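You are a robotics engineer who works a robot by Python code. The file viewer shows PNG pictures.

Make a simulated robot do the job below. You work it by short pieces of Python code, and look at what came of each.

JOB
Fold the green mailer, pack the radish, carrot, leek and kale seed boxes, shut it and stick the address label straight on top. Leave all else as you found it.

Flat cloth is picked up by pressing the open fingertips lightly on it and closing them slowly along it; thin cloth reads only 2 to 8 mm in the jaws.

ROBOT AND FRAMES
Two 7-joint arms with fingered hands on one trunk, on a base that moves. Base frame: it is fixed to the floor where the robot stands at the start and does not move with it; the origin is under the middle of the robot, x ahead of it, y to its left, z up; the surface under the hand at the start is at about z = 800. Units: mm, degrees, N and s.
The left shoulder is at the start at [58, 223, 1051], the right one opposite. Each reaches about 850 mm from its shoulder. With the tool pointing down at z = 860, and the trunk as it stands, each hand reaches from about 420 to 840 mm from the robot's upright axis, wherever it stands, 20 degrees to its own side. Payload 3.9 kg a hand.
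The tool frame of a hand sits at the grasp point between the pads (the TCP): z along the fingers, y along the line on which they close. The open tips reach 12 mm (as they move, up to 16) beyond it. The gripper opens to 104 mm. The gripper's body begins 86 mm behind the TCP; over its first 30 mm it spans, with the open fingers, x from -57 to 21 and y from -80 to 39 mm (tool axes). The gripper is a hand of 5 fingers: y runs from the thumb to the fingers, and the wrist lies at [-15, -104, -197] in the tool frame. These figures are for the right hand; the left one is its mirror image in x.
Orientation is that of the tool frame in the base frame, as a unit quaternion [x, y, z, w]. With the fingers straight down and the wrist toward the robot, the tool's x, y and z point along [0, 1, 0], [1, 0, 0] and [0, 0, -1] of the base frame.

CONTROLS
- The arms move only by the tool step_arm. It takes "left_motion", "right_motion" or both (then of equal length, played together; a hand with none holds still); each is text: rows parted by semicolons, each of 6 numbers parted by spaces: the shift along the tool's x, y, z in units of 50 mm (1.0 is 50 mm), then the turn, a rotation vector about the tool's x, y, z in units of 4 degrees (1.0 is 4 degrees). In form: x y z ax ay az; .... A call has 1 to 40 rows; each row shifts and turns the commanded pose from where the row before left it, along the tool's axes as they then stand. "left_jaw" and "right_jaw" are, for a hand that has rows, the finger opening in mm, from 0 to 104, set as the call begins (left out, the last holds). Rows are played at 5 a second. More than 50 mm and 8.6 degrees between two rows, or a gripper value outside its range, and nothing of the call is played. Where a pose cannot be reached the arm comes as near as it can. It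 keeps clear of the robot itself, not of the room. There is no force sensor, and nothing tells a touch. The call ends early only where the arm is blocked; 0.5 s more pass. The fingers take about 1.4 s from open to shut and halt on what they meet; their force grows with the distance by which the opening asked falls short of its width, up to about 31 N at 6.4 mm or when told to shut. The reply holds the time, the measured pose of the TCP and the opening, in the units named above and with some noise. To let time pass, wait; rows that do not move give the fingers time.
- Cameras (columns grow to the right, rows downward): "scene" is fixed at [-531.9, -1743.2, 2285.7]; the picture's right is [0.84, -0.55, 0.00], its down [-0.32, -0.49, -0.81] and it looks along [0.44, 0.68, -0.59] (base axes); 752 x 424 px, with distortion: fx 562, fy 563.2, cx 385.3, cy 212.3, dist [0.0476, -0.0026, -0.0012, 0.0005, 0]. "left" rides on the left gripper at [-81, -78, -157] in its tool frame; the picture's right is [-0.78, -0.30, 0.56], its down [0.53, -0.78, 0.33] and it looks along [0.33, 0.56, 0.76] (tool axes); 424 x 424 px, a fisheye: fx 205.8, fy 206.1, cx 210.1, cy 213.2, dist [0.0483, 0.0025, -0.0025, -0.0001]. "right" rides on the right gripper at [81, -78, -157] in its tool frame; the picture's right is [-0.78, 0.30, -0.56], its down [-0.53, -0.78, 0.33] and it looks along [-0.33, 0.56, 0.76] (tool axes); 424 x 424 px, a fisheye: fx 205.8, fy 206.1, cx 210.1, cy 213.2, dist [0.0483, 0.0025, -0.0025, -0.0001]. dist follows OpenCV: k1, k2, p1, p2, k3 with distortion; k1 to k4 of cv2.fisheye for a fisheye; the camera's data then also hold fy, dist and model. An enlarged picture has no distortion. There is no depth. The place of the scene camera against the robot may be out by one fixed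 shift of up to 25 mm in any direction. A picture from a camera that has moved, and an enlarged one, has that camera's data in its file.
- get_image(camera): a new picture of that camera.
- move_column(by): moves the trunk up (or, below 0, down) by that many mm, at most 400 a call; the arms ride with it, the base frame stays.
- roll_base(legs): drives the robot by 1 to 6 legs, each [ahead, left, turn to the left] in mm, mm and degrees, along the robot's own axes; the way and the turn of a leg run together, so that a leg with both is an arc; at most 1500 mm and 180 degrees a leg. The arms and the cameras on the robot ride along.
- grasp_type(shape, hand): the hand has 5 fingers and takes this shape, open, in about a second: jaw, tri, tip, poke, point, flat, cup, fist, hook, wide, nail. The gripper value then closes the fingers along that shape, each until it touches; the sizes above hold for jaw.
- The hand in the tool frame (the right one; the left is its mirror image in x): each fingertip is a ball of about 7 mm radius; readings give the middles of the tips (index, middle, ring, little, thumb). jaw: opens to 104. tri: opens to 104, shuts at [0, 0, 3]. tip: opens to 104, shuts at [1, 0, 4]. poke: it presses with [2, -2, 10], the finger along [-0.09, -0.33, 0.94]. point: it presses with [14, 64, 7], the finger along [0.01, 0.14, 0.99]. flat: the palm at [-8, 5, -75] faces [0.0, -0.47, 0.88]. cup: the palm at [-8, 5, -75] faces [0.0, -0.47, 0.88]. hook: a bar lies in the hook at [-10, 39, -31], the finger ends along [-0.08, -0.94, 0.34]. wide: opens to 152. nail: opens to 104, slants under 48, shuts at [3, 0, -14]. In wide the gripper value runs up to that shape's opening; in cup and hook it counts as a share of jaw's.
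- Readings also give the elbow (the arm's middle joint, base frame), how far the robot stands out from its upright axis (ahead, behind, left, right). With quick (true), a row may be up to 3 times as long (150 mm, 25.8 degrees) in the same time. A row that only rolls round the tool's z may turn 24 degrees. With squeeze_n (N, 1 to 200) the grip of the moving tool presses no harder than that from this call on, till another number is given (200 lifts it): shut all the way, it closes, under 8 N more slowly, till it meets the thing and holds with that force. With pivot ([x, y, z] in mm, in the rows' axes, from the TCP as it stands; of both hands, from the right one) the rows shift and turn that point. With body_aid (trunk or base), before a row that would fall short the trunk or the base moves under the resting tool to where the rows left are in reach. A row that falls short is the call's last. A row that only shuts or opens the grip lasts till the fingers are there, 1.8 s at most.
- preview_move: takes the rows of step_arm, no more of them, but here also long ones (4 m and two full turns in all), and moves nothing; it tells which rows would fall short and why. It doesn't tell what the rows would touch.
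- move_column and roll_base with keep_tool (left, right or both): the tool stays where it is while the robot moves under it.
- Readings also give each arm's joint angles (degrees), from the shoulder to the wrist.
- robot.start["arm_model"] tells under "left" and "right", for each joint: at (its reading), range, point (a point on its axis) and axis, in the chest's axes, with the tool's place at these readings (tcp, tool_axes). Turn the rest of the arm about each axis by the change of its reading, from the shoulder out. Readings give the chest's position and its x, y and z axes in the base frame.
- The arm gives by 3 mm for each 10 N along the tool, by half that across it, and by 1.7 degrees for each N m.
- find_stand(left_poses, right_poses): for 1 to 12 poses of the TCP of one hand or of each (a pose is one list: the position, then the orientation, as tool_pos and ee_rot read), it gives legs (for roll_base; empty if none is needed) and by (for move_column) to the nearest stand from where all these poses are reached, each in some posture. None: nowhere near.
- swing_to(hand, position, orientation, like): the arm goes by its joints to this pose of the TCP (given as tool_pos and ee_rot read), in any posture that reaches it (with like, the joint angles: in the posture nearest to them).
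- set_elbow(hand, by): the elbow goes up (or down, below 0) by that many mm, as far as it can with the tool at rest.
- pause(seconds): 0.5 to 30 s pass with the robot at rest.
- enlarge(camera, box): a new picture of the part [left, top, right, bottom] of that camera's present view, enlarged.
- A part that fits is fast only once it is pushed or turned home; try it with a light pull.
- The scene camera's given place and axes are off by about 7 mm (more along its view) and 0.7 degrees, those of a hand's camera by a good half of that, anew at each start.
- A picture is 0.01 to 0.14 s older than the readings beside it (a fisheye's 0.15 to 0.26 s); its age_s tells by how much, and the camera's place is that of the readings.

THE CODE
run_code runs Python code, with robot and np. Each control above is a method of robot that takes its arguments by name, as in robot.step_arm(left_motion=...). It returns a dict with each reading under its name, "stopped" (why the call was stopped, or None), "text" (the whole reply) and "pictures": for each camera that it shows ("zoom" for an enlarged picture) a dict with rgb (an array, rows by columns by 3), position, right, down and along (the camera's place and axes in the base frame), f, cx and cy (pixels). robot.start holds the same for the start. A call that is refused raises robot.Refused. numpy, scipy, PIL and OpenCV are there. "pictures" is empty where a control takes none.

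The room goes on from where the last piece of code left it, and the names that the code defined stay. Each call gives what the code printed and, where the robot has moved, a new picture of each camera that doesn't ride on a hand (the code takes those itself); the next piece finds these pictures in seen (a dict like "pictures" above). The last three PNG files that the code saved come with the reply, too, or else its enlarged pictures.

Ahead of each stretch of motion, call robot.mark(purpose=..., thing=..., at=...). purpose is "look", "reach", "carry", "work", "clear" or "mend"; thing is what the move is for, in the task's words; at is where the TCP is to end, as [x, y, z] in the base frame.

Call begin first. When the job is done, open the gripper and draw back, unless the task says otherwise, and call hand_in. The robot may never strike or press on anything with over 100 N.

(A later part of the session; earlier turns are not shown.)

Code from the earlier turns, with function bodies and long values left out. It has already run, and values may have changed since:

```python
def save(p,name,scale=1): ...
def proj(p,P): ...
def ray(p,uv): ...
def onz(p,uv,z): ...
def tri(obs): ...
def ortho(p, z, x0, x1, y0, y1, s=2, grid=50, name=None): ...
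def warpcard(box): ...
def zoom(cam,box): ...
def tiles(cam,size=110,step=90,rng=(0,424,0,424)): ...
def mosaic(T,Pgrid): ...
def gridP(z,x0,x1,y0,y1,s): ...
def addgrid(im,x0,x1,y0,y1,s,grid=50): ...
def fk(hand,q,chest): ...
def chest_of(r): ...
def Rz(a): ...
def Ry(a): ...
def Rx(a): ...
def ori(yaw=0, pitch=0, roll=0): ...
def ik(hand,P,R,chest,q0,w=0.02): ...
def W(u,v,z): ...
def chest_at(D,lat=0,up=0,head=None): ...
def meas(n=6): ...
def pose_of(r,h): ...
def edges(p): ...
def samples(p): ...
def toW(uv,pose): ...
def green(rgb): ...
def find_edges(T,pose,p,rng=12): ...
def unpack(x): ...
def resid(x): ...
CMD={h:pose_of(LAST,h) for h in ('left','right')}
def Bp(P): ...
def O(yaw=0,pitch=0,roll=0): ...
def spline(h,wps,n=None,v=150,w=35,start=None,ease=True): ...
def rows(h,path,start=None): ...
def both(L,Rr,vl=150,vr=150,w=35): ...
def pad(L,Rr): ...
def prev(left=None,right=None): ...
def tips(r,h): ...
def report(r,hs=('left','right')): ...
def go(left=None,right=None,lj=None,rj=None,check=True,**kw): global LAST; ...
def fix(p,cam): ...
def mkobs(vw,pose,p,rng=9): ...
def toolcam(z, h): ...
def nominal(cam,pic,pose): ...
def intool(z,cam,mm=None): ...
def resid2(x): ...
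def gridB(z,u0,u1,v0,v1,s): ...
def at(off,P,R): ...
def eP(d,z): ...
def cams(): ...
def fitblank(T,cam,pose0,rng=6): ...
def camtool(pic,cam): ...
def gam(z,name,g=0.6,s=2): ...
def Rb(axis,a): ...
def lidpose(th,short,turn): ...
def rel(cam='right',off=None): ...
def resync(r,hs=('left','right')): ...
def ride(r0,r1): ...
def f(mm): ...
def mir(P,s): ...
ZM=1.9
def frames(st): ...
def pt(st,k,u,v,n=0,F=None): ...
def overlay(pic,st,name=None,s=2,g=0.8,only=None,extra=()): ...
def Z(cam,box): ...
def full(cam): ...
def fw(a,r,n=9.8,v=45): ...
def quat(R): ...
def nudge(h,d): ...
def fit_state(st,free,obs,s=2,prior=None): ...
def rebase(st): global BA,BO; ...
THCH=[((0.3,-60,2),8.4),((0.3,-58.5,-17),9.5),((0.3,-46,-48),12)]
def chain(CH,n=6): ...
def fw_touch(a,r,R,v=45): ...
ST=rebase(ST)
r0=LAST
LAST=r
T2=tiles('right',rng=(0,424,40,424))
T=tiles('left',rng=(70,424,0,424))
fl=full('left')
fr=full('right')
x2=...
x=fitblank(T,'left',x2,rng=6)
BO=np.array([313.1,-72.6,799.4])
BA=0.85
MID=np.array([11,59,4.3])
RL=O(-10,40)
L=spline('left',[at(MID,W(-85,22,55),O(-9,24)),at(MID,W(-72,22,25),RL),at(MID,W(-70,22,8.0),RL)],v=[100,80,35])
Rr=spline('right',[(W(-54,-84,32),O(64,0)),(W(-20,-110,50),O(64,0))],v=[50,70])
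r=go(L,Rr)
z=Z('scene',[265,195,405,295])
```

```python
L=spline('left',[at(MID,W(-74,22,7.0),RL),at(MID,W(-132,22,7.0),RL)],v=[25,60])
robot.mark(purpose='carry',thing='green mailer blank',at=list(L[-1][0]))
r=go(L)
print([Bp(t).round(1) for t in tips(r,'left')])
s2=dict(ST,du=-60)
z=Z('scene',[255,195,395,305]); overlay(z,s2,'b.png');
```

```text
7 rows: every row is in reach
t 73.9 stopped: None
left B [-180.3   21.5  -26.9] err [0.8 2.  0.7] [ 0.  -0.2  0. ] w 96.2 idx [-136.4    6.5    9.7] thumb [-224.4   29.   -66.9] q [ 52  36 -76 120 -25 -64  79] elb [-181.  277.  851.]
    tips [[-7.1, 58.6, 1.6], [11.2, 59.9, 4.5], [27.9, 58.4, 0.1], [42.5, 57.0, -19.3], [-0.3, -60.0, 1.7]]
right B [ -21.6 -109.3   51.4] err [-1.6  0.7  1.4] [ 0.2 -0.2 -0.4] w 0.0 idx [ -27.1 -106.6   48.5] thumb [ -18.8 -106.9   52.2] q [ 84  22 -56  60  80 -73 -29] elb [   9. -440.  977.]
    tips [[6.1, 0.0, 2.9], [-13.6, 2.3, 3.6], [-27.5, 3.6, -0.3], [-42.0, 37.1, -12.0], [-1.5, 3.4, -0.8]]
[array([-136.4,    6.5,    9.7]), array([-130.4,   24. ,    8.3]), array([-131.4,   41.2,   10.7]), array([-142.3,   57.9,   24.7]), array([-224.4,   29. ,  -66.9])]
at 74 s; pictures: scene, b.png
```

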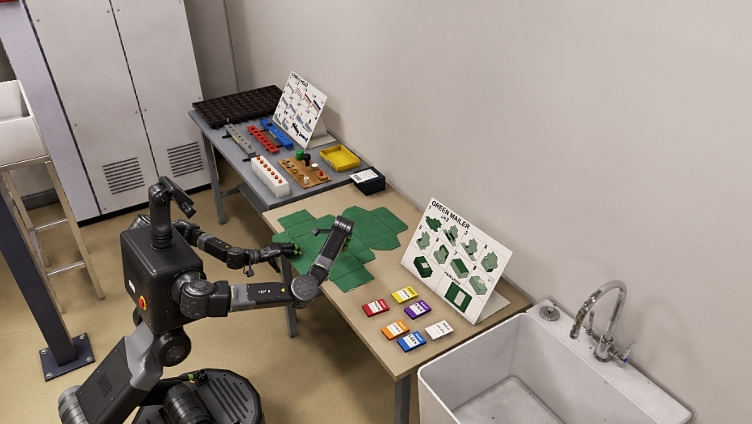

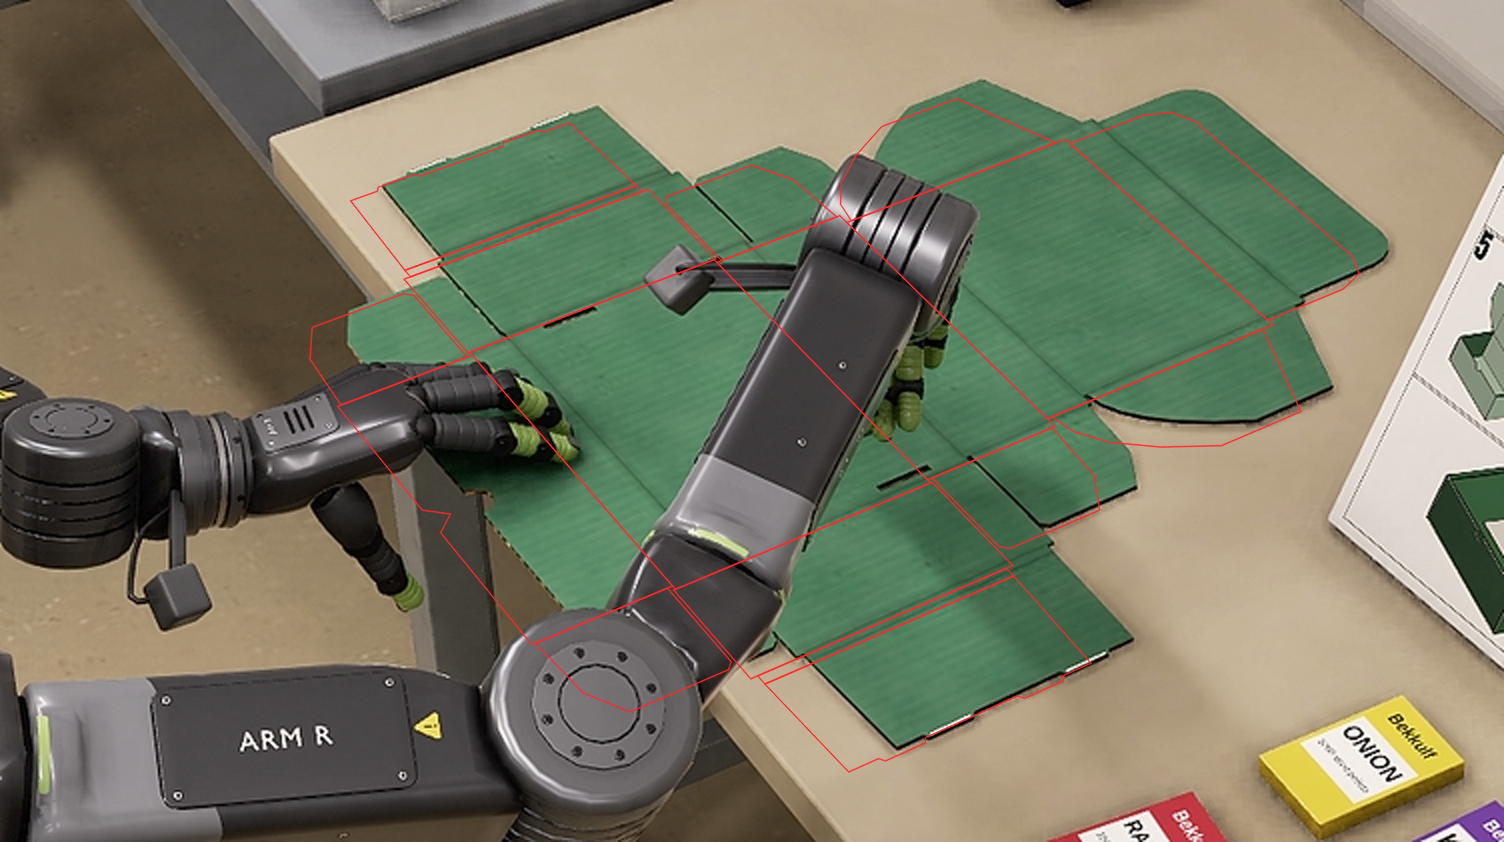

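```python
T2=tiles('right',rng=(0,424,40,424)); x2=[BO[0]-38,BO[1],802.4,BA+0.5]
for rng in (14,6): x2=fitblank(T2,'right',x2,rng=rng); print(x2)
s2=fit_state(dict(ST,du=-38),['du','dv','yaw'],[(z,'inL',(71,285.2),(599,105)),(z,'inL',(-71,285.2),(382,185)),(z,'dustL',(276.5,179.2),(981,79)),(z,'inR',(71,-285.2),(1134,638)),(z,'inR',(-71,-285.2),(897,746)),(z,'dustR',(276.5,-179.2),(1334,386))])
ST=rebase(s2); print(BO,BA,Bp([163,-60,800]))
def wallgrip(a,r=52,v=12,p=0,n=0,roll=-18):
    return fw(a,r,n,v),Rb([0,1,0],a-90)@O(0,p,roll)
G0=wallgrip(0,52,p=-18)
L=spline('left',[(CMD['left'][0]+Rz(BA)@np.array([-8,0,14]),O(-12,46)),(W(-168,18,0),wallgrip(0,p=-24)[1]),(G0[0]+Rz(BA)@np.array([-3,0,0]),G0[1])],v=[50,60,40])
Rr=spline('right',[(W(15,-66,35),O(64,0)),(W(15,-62,7.5),O(64,0))],n=len(L),v=[70,40])
print(Bp(CMD['left'][0])); prev(L,Rr)
L2=spline('left',[wallgrip(a,p=p) for a,p in [(0,-18),(20,-12),(45,-6),(70,0),(92,0),(115,0)]],start=L[-1],v=60,w=30)
prev(L+L2,Rr)
```

```text
right 122
0.15632262241579709
[277.43542462 -69.91339893 801.89169422   1.55261945]
right 123
0.1767074887193077
[277.41502367 -69.89203442 802.00215069   1.54753324]
{'du': -34.8, 'dv': 3.2, 'yaw': 0.8} res [-0.7  1.   0.1  0.2  1.1  0.5 -0.2 -1.2 -0.3 -0.5  0.1  0.1]
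[278.27727534 -69.90469146 799.4       ] 1.6045744345215565 [-114.95472743   13.12873811    0.6       ]
[-146.13606002   18.20989597  -27.63047787]
12 rows: every row is in reach
32 rows: every row is in reach
at 80 s; pictures: scene, 603_zoom.png, 604_zoom.png, 605_zoom.png
```

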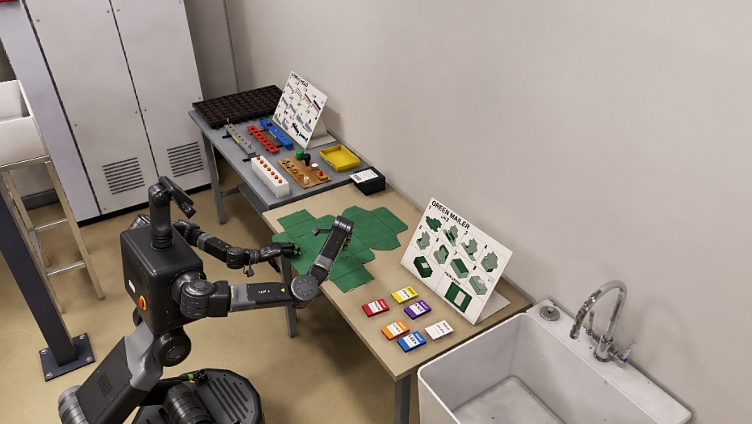

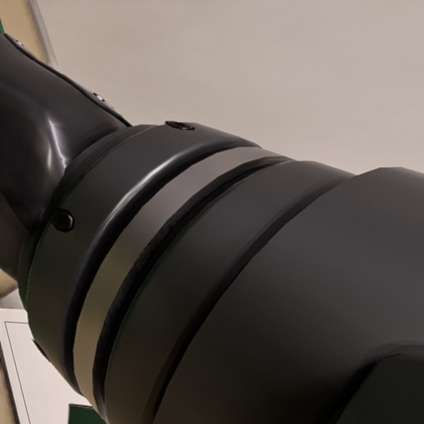

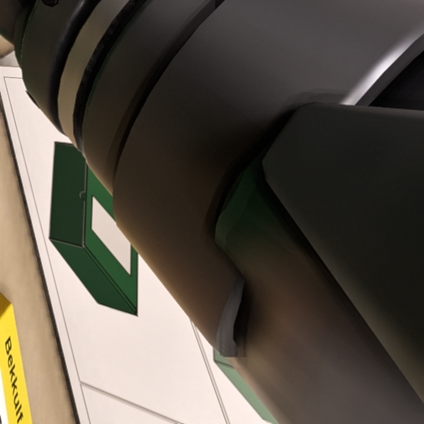

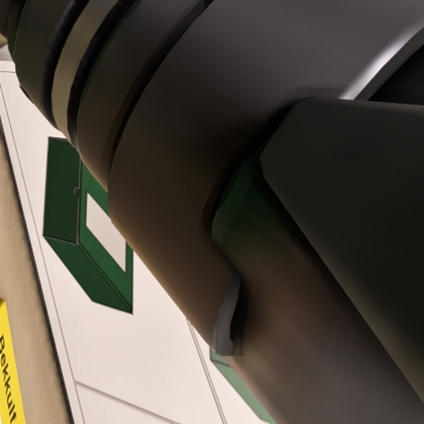

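```python
def wallgrip(a,r=55,v=14,p=0,n=0,roll=-18):
    return fw(a,r,n,v),Rb([0,1,0],a-90)@O(0,p,roll)
G0=wallgrip(0,p=-17)
L=spline('left',[(CMD['left'][0]+Rz(BA)@np.array([1,0,12]),O(-11,45)),G0],v=[50,60],w=30)
Rr=spline('right',[(W(15,-66,35),O(64,0)),(W(15,-62,7.5),O(64,0))],n=len(L),v=[70,40])
robot.mark(purpose='reach',thing='green mailer front wall',at=list(G0[0]))
r=go(L,Rr)
r=go([G0],lj=0,squeeze_n=15)
z=Z('scene',[255,205,345,275]); overlay(z,ST,'b.png'); zl=Z('left',[160,180,320,340]); overlay(zl,ST,'l.png');
```

```text
8 rows: every row is in reach
t 82.4 stopped: None
left B [-133.5   13.9   -0.3] err [-1.5 -0.1 -2.2] [0.  0.  0.1] w 97.8 idx [-116.8    7.4   50.8] thumb [-149.    13.2  -57.3] q [ 41  34 -75 105 -83 -55 123] elb [-216.  266.  814.]
    tips [[-5.9, 53.8, 3.0], [11.3, 59.5, 4.7], [27.9, 58.4, 0.1], [42.5, 57.0, -19.3], [-0.1, -59.0, 2.0]]
right B [ 15.4 -60.5  14.9] err [0.4 1.5 7.4] [ 0.4 -0.3 -0.6] w 0.0 idx [ 10.  -57.7  12. ] thumb [ 18.3 -58.1  15.7] q [ 82  15 -57  54  77 -68 -30] elb [  16. -397.  964.]
    tips [[6.1, 0.0, 2.9], [-11.9, 0.4, 2.1], [-27.5, 3.6, -0.3], [-42.0, 37.1, -12.0], [-1.5, 3.4, -0.8]]
1 rows: every row is in reach
t 87.8 stopped: None
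left B [-1.318e+02  1.390e+01  1.000e-01] err [ 0.2 -0.1 -1.8] [0.2 0.  0.2] w 29.4 idx [-114.     6.8   38.4] thumb [-131.6   13.3   -2.2] q [ 41  34 -75 105 -83 -55 122] elb [-217.  262.  813.]
    tips [[-4.9, 41.9, 7.7], [11.6, 12.8, 3.4], [28.2, 27.8, 0.2], [41.7, 31.0, -12.7], [-0.3, -2.1, 1.0]]
right B [ 15.4 -60.5  14.9] err [0.4 1.5 7.4] [ 0.5 -0.5 -0.2] w 0.0 idx [  9.  -58.8  12.2] thumb [ 18.3 -58.1  15.7] q [ 82  15 -57  53  77 -68 -31] elb [  16. -397.  964.]
    tips [[6.5, -1.4, 2.7], [-11.9, 0.4, 2.1], [-27.5, 3.6, -0.3], [-42.0, 37.1, -12.0], [-1.5, 3.4, -0.8]]
at 88 s; pictures: scene, b.png, l.png
```

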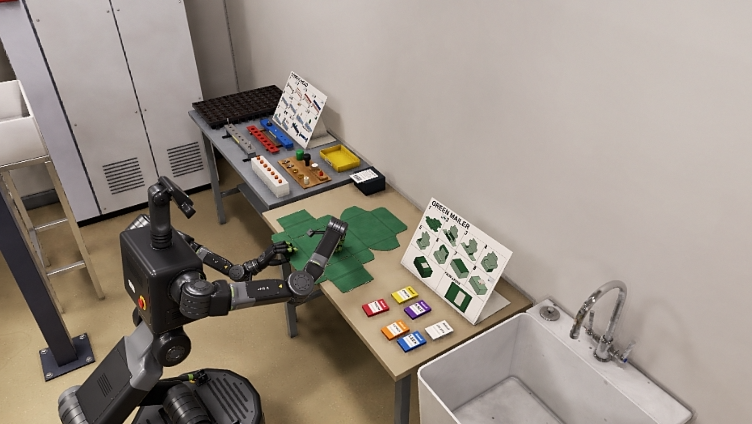

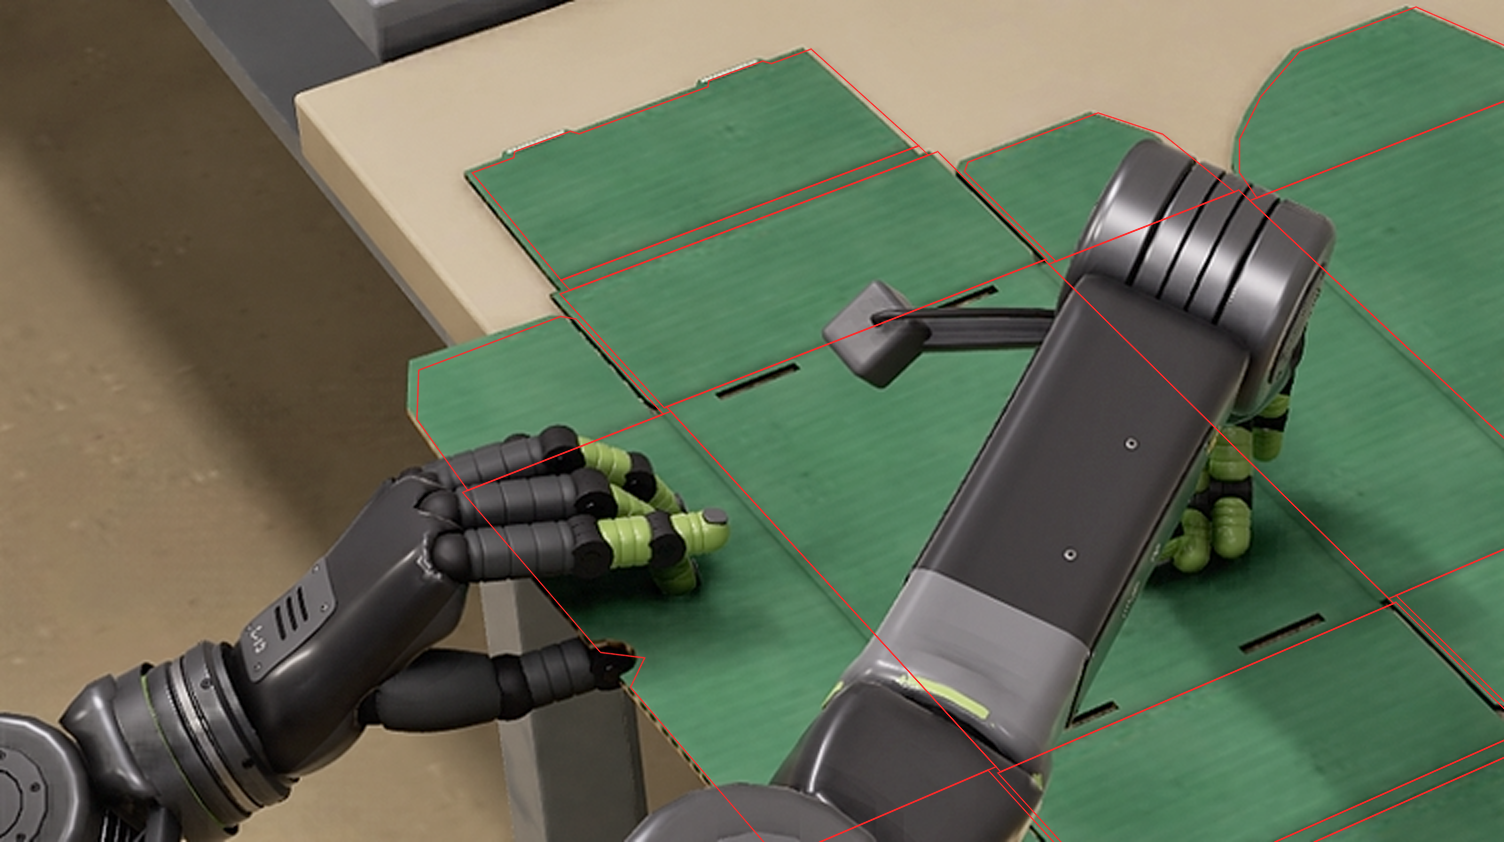

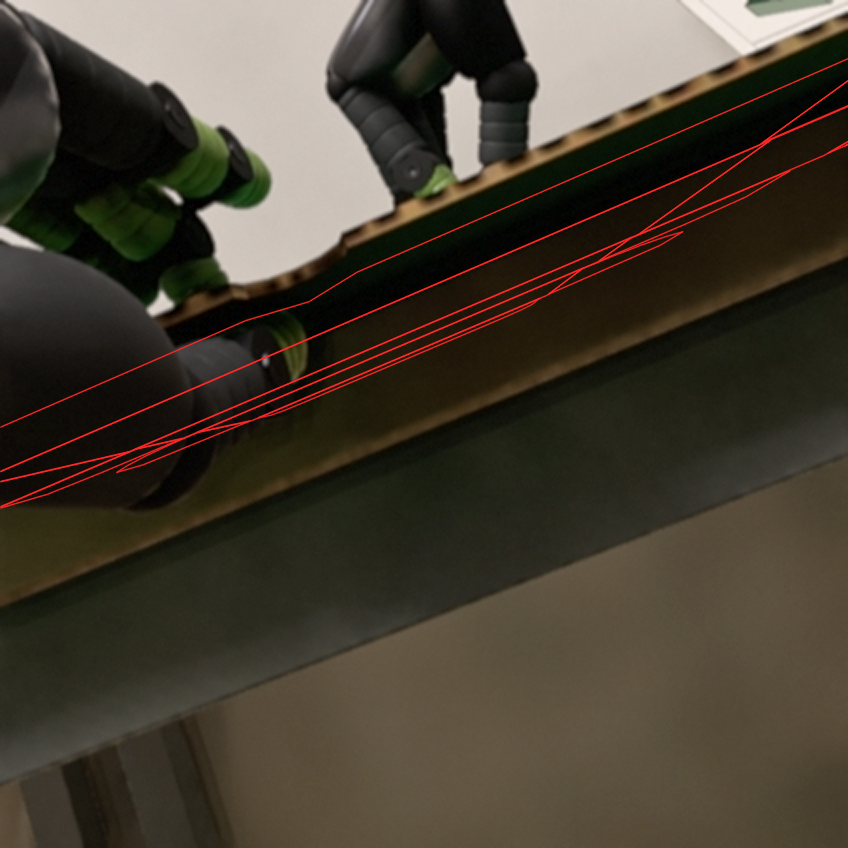

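```python
nudge('left',(0,0,0))
L=spline('left',[wallgrip(a,p=p,n=5.5) for a,p in [(20,-18),(45,-12),(70,-8),(92,-5),(115,-5)]],v=60,w=28)
robot.mark(purpose='work',thing='green mailer front wall',at=list(L[-1][0]))
r=go(L)
ST['front']=115
z=Z('scene',[255,195,395,305]); overlay(z,ST,'b.png'); fl=full('left'); overlay(fl,ST,'l.png'); fr=full('right'); overlay(fr,ST,'r.png');
```

```text
23 rows: every row is in reach
t 92.6 stopped: None
left B [-61.8  13.6  54.4] err [-3.1 -0.4  0.3] [-0.3 -0.1 -0.2] w 28.5 idx [-26.7   6.2  27.9] thumb [-66.1  13.4  53.8] q [ 88  14 -63  60  75 -89  47] elb [-38. 170. 995.]
    tips [[-5.1, 43.7, 7.4], [11.5, 9.9, 3.3], [27.8, 26.7, 0.1], [41.6, 30.1, -12.1], [0.6, -3.4, 2.6]]
right B [ 17.8 -60.9  14.3] err [2.8 1.1 6.8] [ 0.7 -0.5 -0.3] w 0.0 idx [ 11.4 -59.3  11.6] thumb [ 20.  -58.5  15. ] q [ 82  15 -57  54  77 -68 -30] elb [  16. -397.  964.]
    tips [[6.5, -1.4, 2.7], [-10.3, 3.2, 2.9], [-27.5, 3.6, -0.3], [-42.0, 37.1, -12.0], [-0.9, 3.1, -0.7]]
at 93 s; pictures: scene, b.png, l.png, r.png
```

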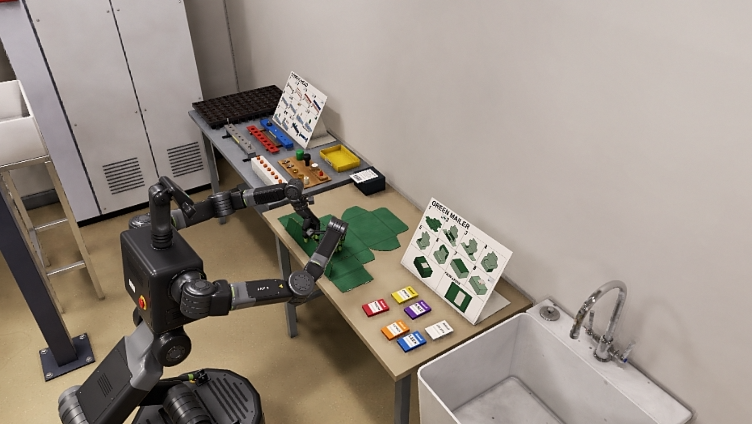

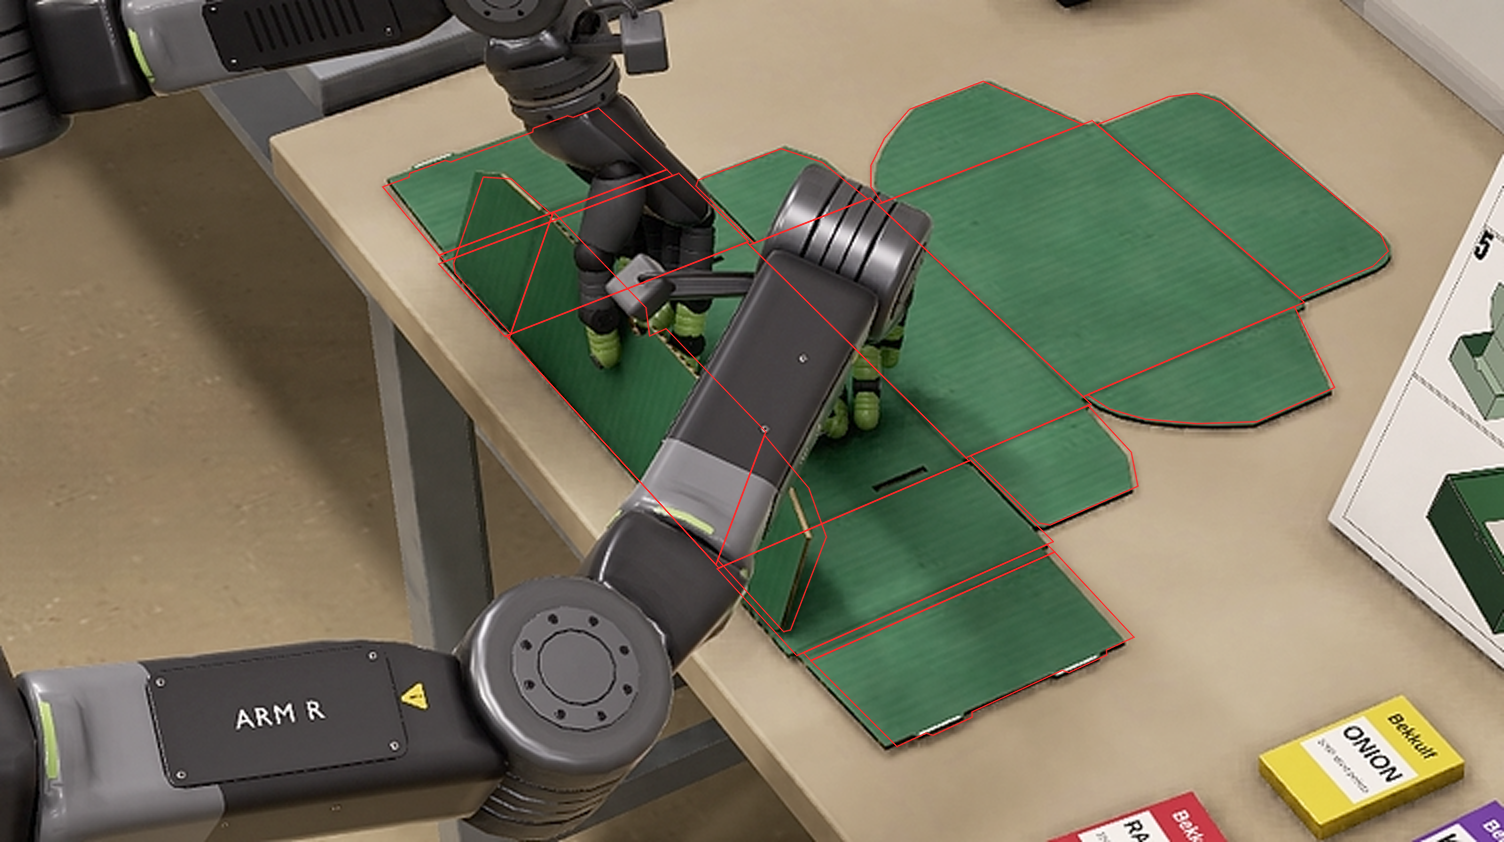

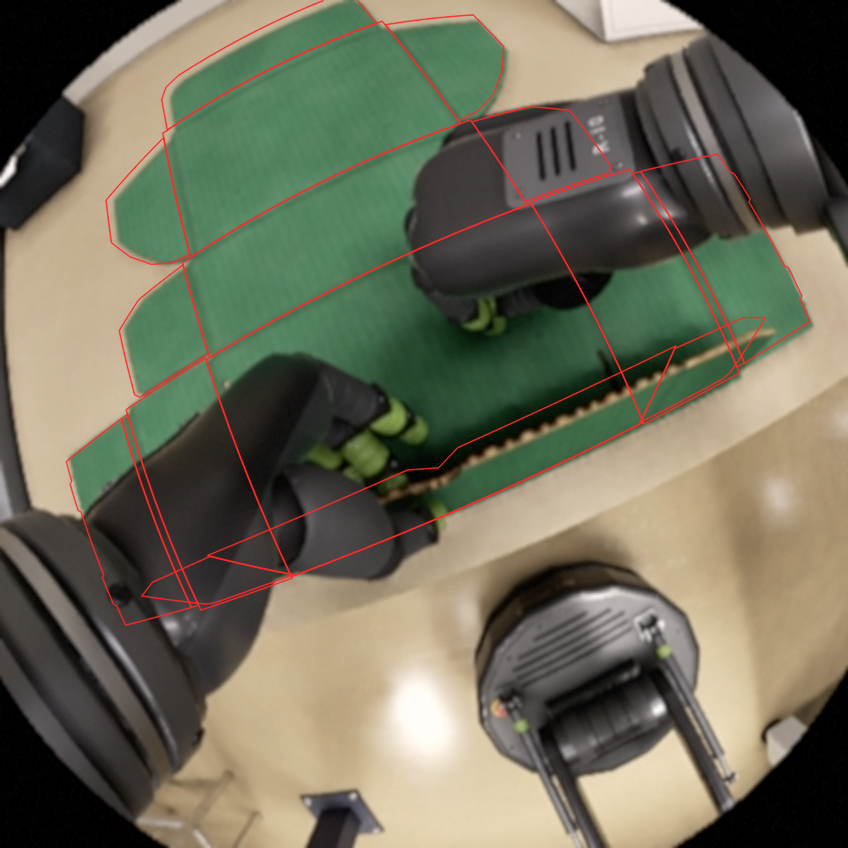

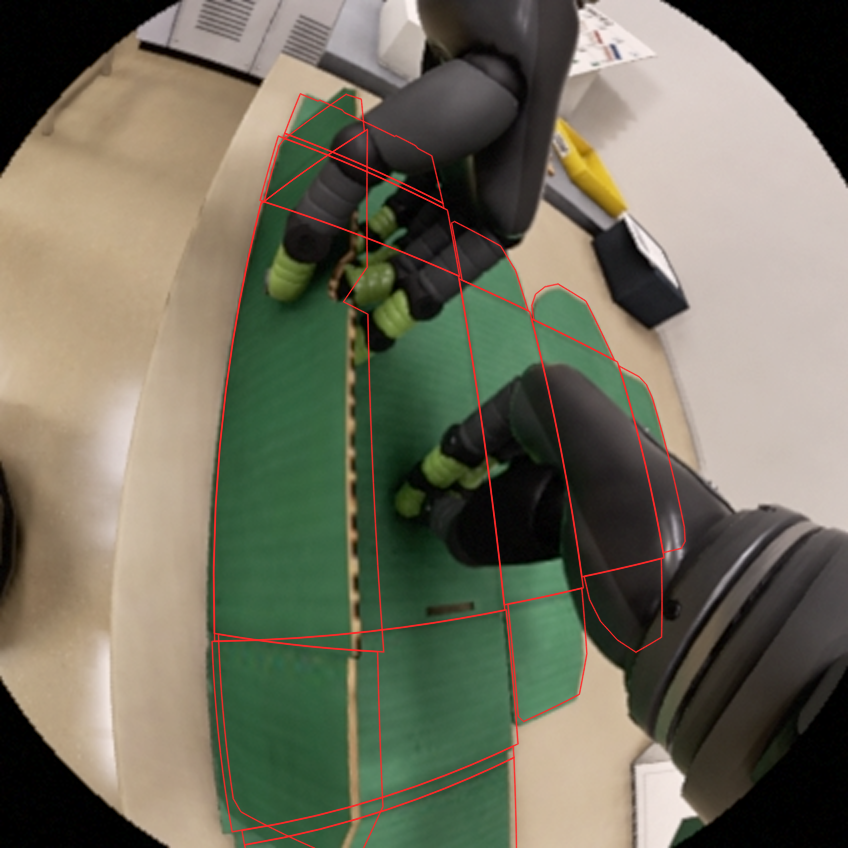

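```python
L=spline('left',[wallgrip(90,p=0,n=2,r=54,v=22,roll=-12)],v=40,w=22)
robot.mark(purpose='work',thing='green mailer front wall',at=list(L[-1][0]))
r=go(L,lj=56)
ST['front']=90
z=Z('scene',[255,195,395,305]); overlay(z,ST,'b.png'); fl=full('left'); overlay(fl,ST,'l.png'); fr=full('right'); overlay(fr,ST,'r.png');
```

```text
9 rows: every row is in reach
t 94.9 stopped: None
left B [-79.4  22.2  55.6] err [-0.4  0.2 -0.3] [-0.1  0.1  0. ] w 64.6 idx [-28.4  16.7  53.2] thumb [-114.6   22.    52.3] q [ 84  28 -69  98  50 -77  65] elb [-77. 245. 972.]
    tips [[-4.9, 51.0, 3.4], [11.4, 35.8, 3.6], [27.8, 34.1, -0.4], [43.4, 37.7, -11.6], [0.5, -35.2, 3.3]]
right B [ 17.1 -60.   14.5] err [2.1 2.  7. ] [ 0.7 -0.5 -0.2] w 0.0 idx [ 10.7 -58.4  11.8] thumb [ 19.3 -57.6  15.2] q [ 82  15 -57  54  77 -68 -30] elb [  16. -401.  963.]
    tips [[6.5, -1.4, 2.7], [-10.3, 3.2, 2.9], [-27.5, 3.6, -0.3], [-42.0, 37.1, -12.0], [-0.9, 3.1, -0.7]]
at 95 s; pictures: scene, b.png, l.png, r.png
```

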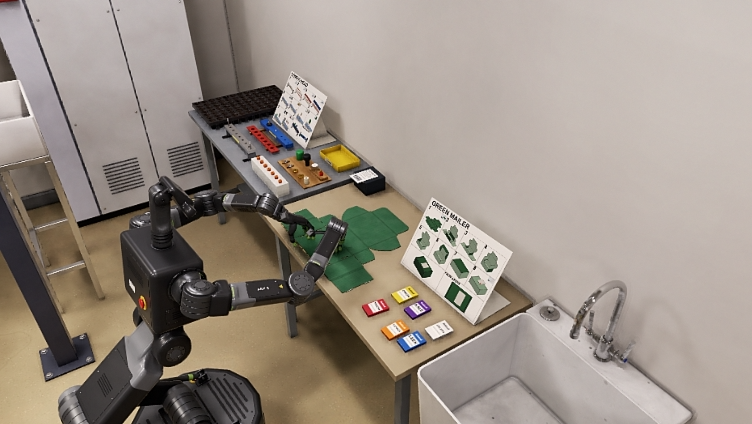

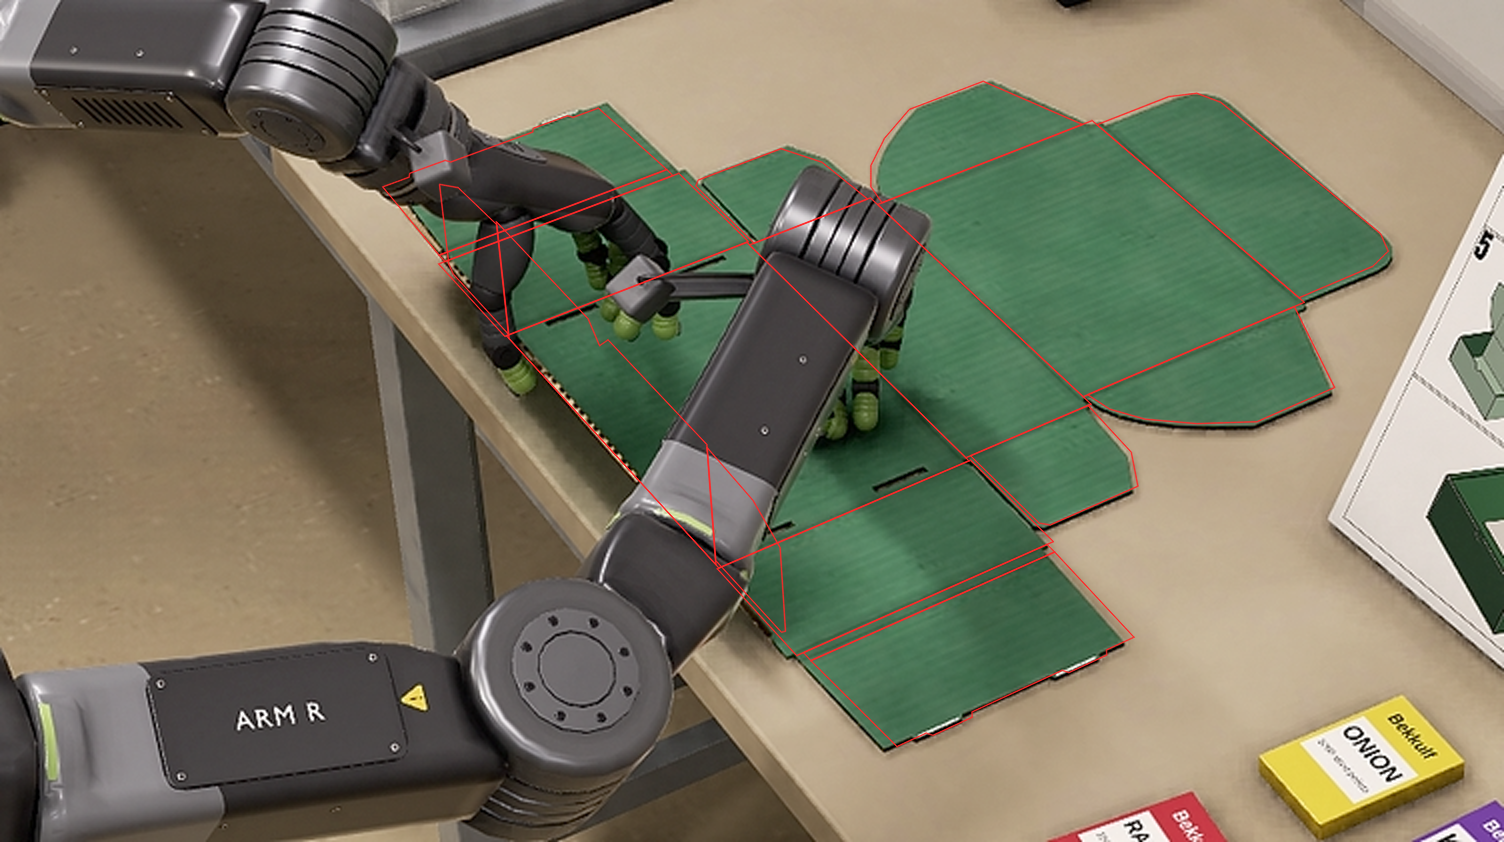

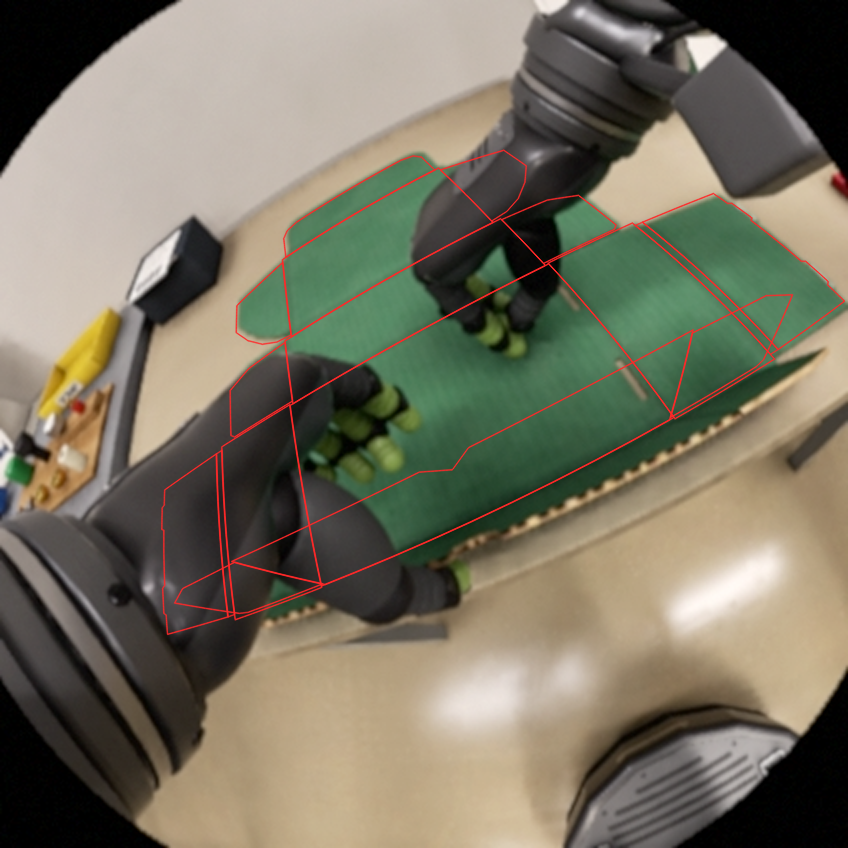

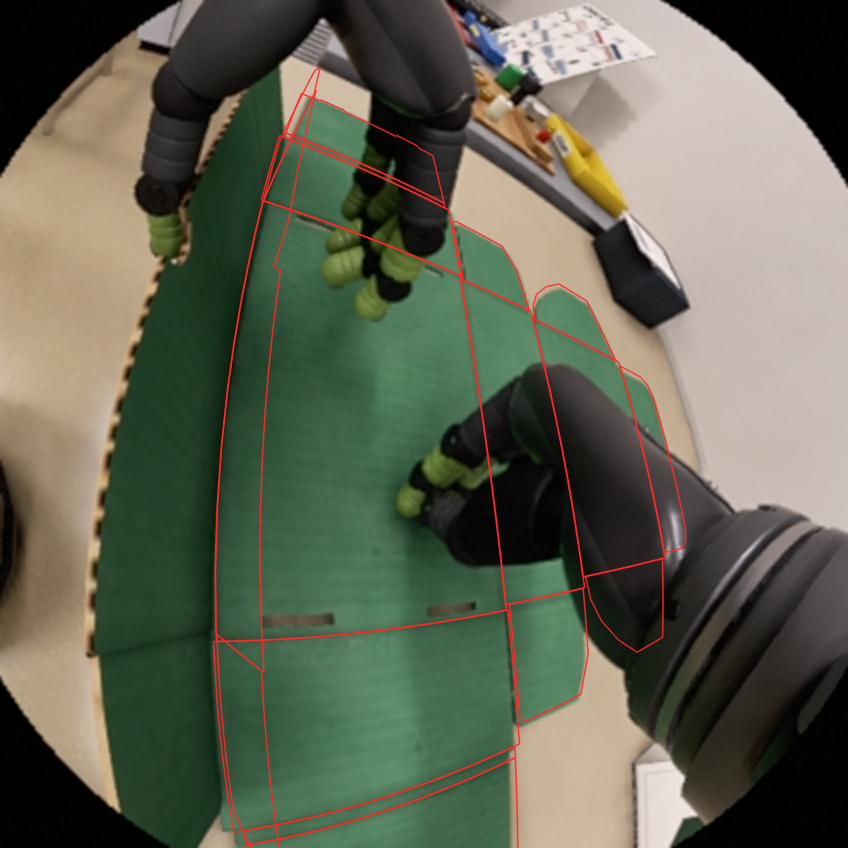

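```python
ST=fit_state(dict(ST,front=65),['front','du','dv','yaw'],[(fr,'front',(-158,-115.6),(90,655),0),(fr,'front',(-77,-115.6),(217,635)),(fr,'front',(-77,115.6),(262,201)),(fr,'ebR',(84,-187.5),(520,724)),(fl,'front',(-77,-115.6),(671,417)),(fl,'efR',(-140,-187.5),(826,350),0),(z,'inR',(71,-285.2),(1125,642)),(z,'inL',(71,285.2),(607,103)),(z,'dustL',(276.5,179.2),(992,82))])
print('thumb to wall', (Bp(tips(LAST,'left')[4])[[0,2]]-[-77,ZM])@np.array([-np.sin(np.radians(ST['front'])),-np.cos(np.radians(ST['front']))]))
r=go([CMD['left']],lj=104)
z=Z('scene',[255,195,395,305]); overlay(z,ST,'b.png'); fl=full('left'); overlay(fl,ST,'l.png'); fr=full('right'); overlay(fr,ST,'r.png');
```

```text
{'front': 64.0, 'du': 0.1, 'dv': -0.3, 'yaw': -0.9} res [-0.8  0.7 -1.8 -1.8  2.8  1.5  1.5  0.9 -1.3  2.7  1.3 -1.4  1.4 -0.7
 -0.7  1.4 -0.5  0. ]
thumb to wall 11.6819680282201
1 rows: every row is in reach
t 100.5 stopped: None
left B [-79.3  21.6  55.5] err [-0.3 -0.4 -0.4] [-0.   0.2  0. ] w 98.5 idx [-20.4  15.   53.6] thumb [-138.7   21.5   54.6] q [ 84  28 -69  98  50 -77  65] elb [-77. 245. 972.]
    tips [[-6.1, 58.9, 3.1], [10.9, 59.7, 4.4], [27.9, 60.4, -0.8], [43.2, 57.4, -19.3], [0.1, -59.4, 1.1]]
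right B [ 17.  -60.   14.5] err [2. 2. 7.] [ 0.7 -0.5 -0.2] w 0.0 idx [ 10.6 -58.3  11.8] thumb [ 19.2 -57.6  15.2] q [ 82  15 -57  54  77 -68 -30] elb [  12. -401.  963.]
    tips [[6.5, -1.4, 2.7], [-10.3, 3.2, 2.9], [-27.5, 3.6, -0.3], [-42.0, 37.1, -12.0], [-0.9, 3.1, -0.7]]
at 100 s; pictures: scene, b.png, l.png, r.png
```

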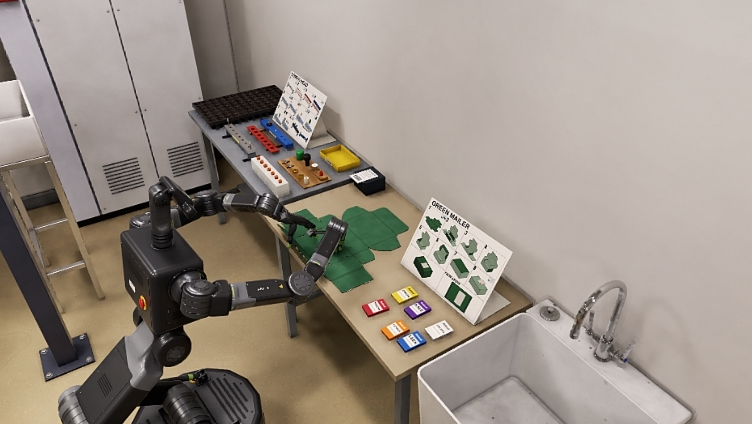

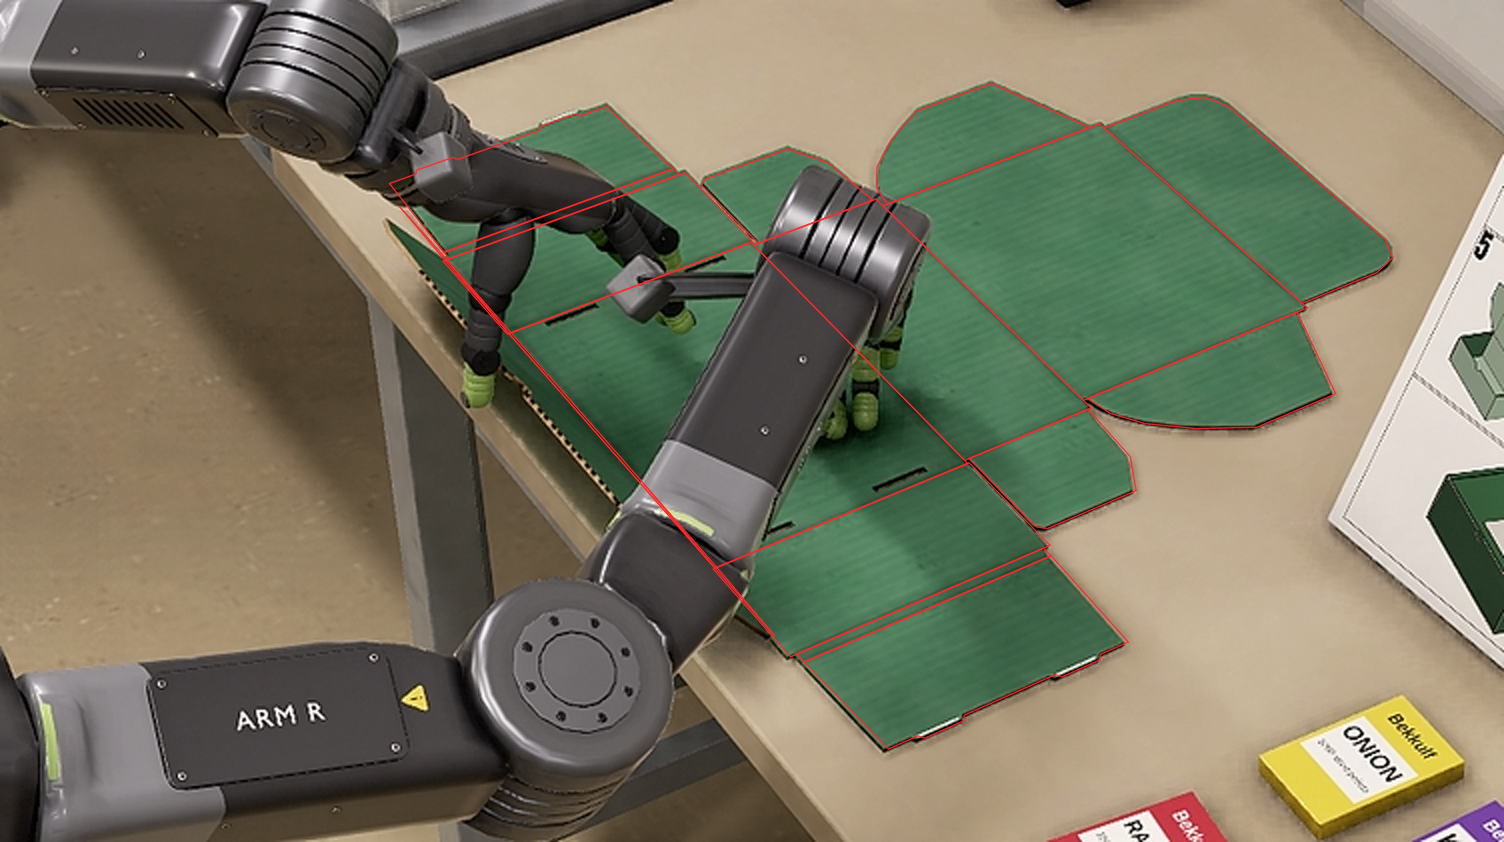

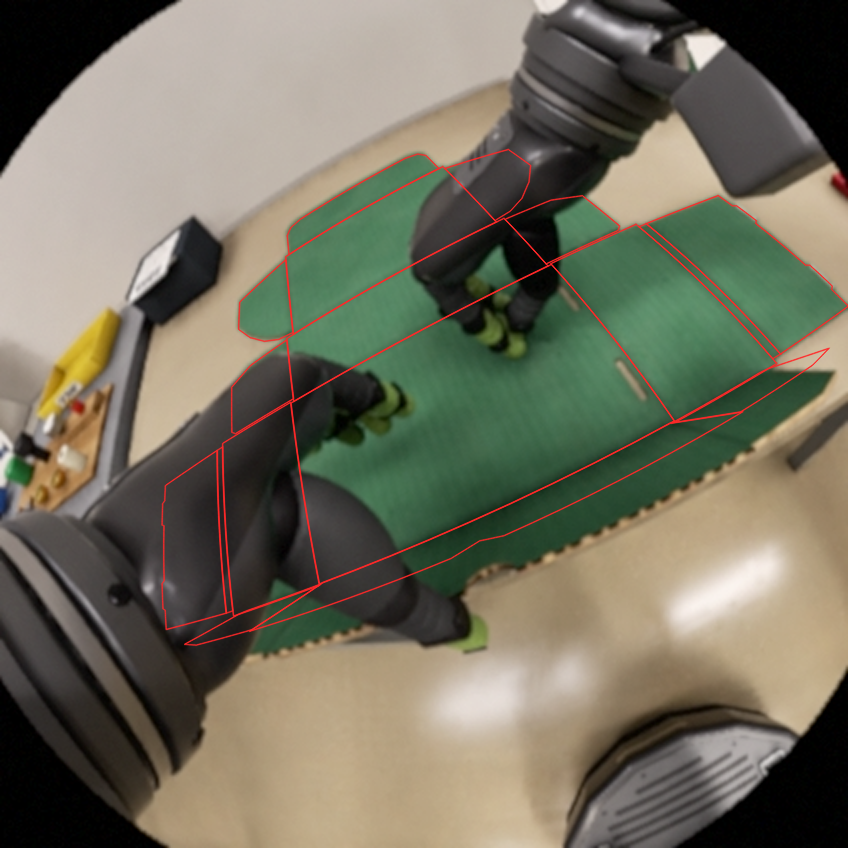

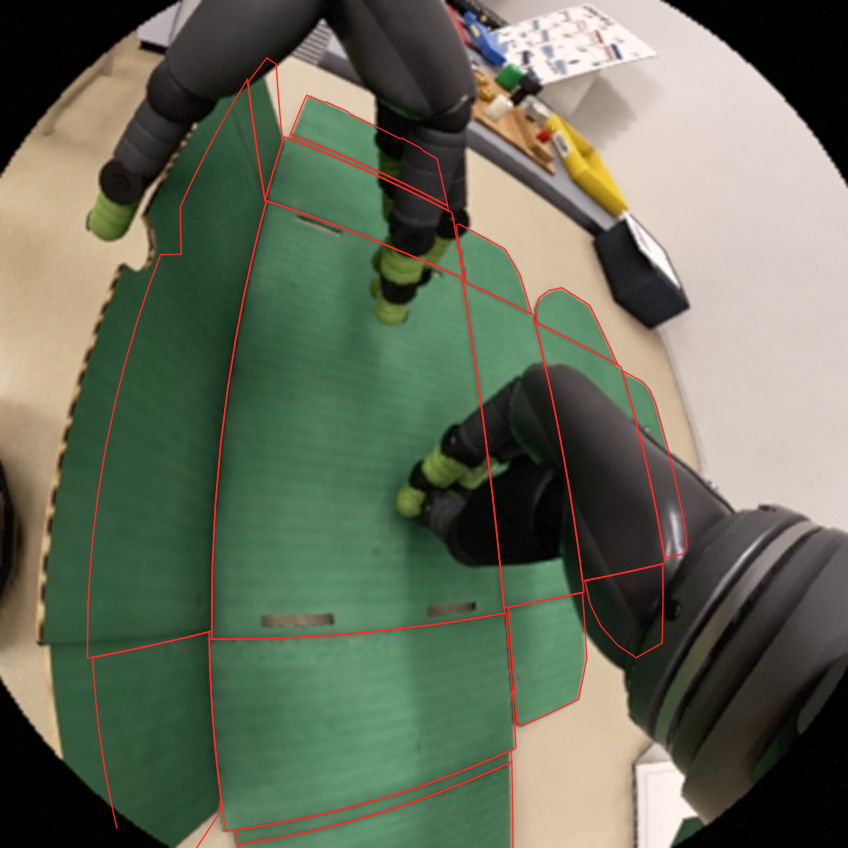

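```python
ST=rebase(ST)
ST=fit_state(dict(ST,front=52),['front'],[(fr,'front',(-158,-115.6),(41,643),0),(fl,'efR',(-140,-187.5),(833,373),0),(z,'efL',(-140,187.5),(387,221),0)])
a=np.radians(ST['front']); edge=np.array([-77-81*np.cos(a),ZM+81*np.sin(a)]); print(edge)
P,R=pose_of(LAST,'left'); CP,Cr=chain(THCH); q=np.array([Bp(x)[[0,2]] for x in CP@R.T+P]); print((np.linalg.norm(q-edge,axis=1)-Cr-1.3).round(1))
zr=Z('right',[35,50,125,140]); gam(zr,'r.png')
zl=Z('left',[170,255,260,345]); gam(zl,'l.png')
```

```text
{'front': 53.6} res [-0.5  1.1  2.2 -1.6 -1.5 -0.2]
[-125.08437621   67.08353139]
[10.2  7.4  5.2  3.6  3.   3.4  3.4  4.2  7.3 11.7 16.8 22.1]
at 100 s; pictures: r.png, l.png
```

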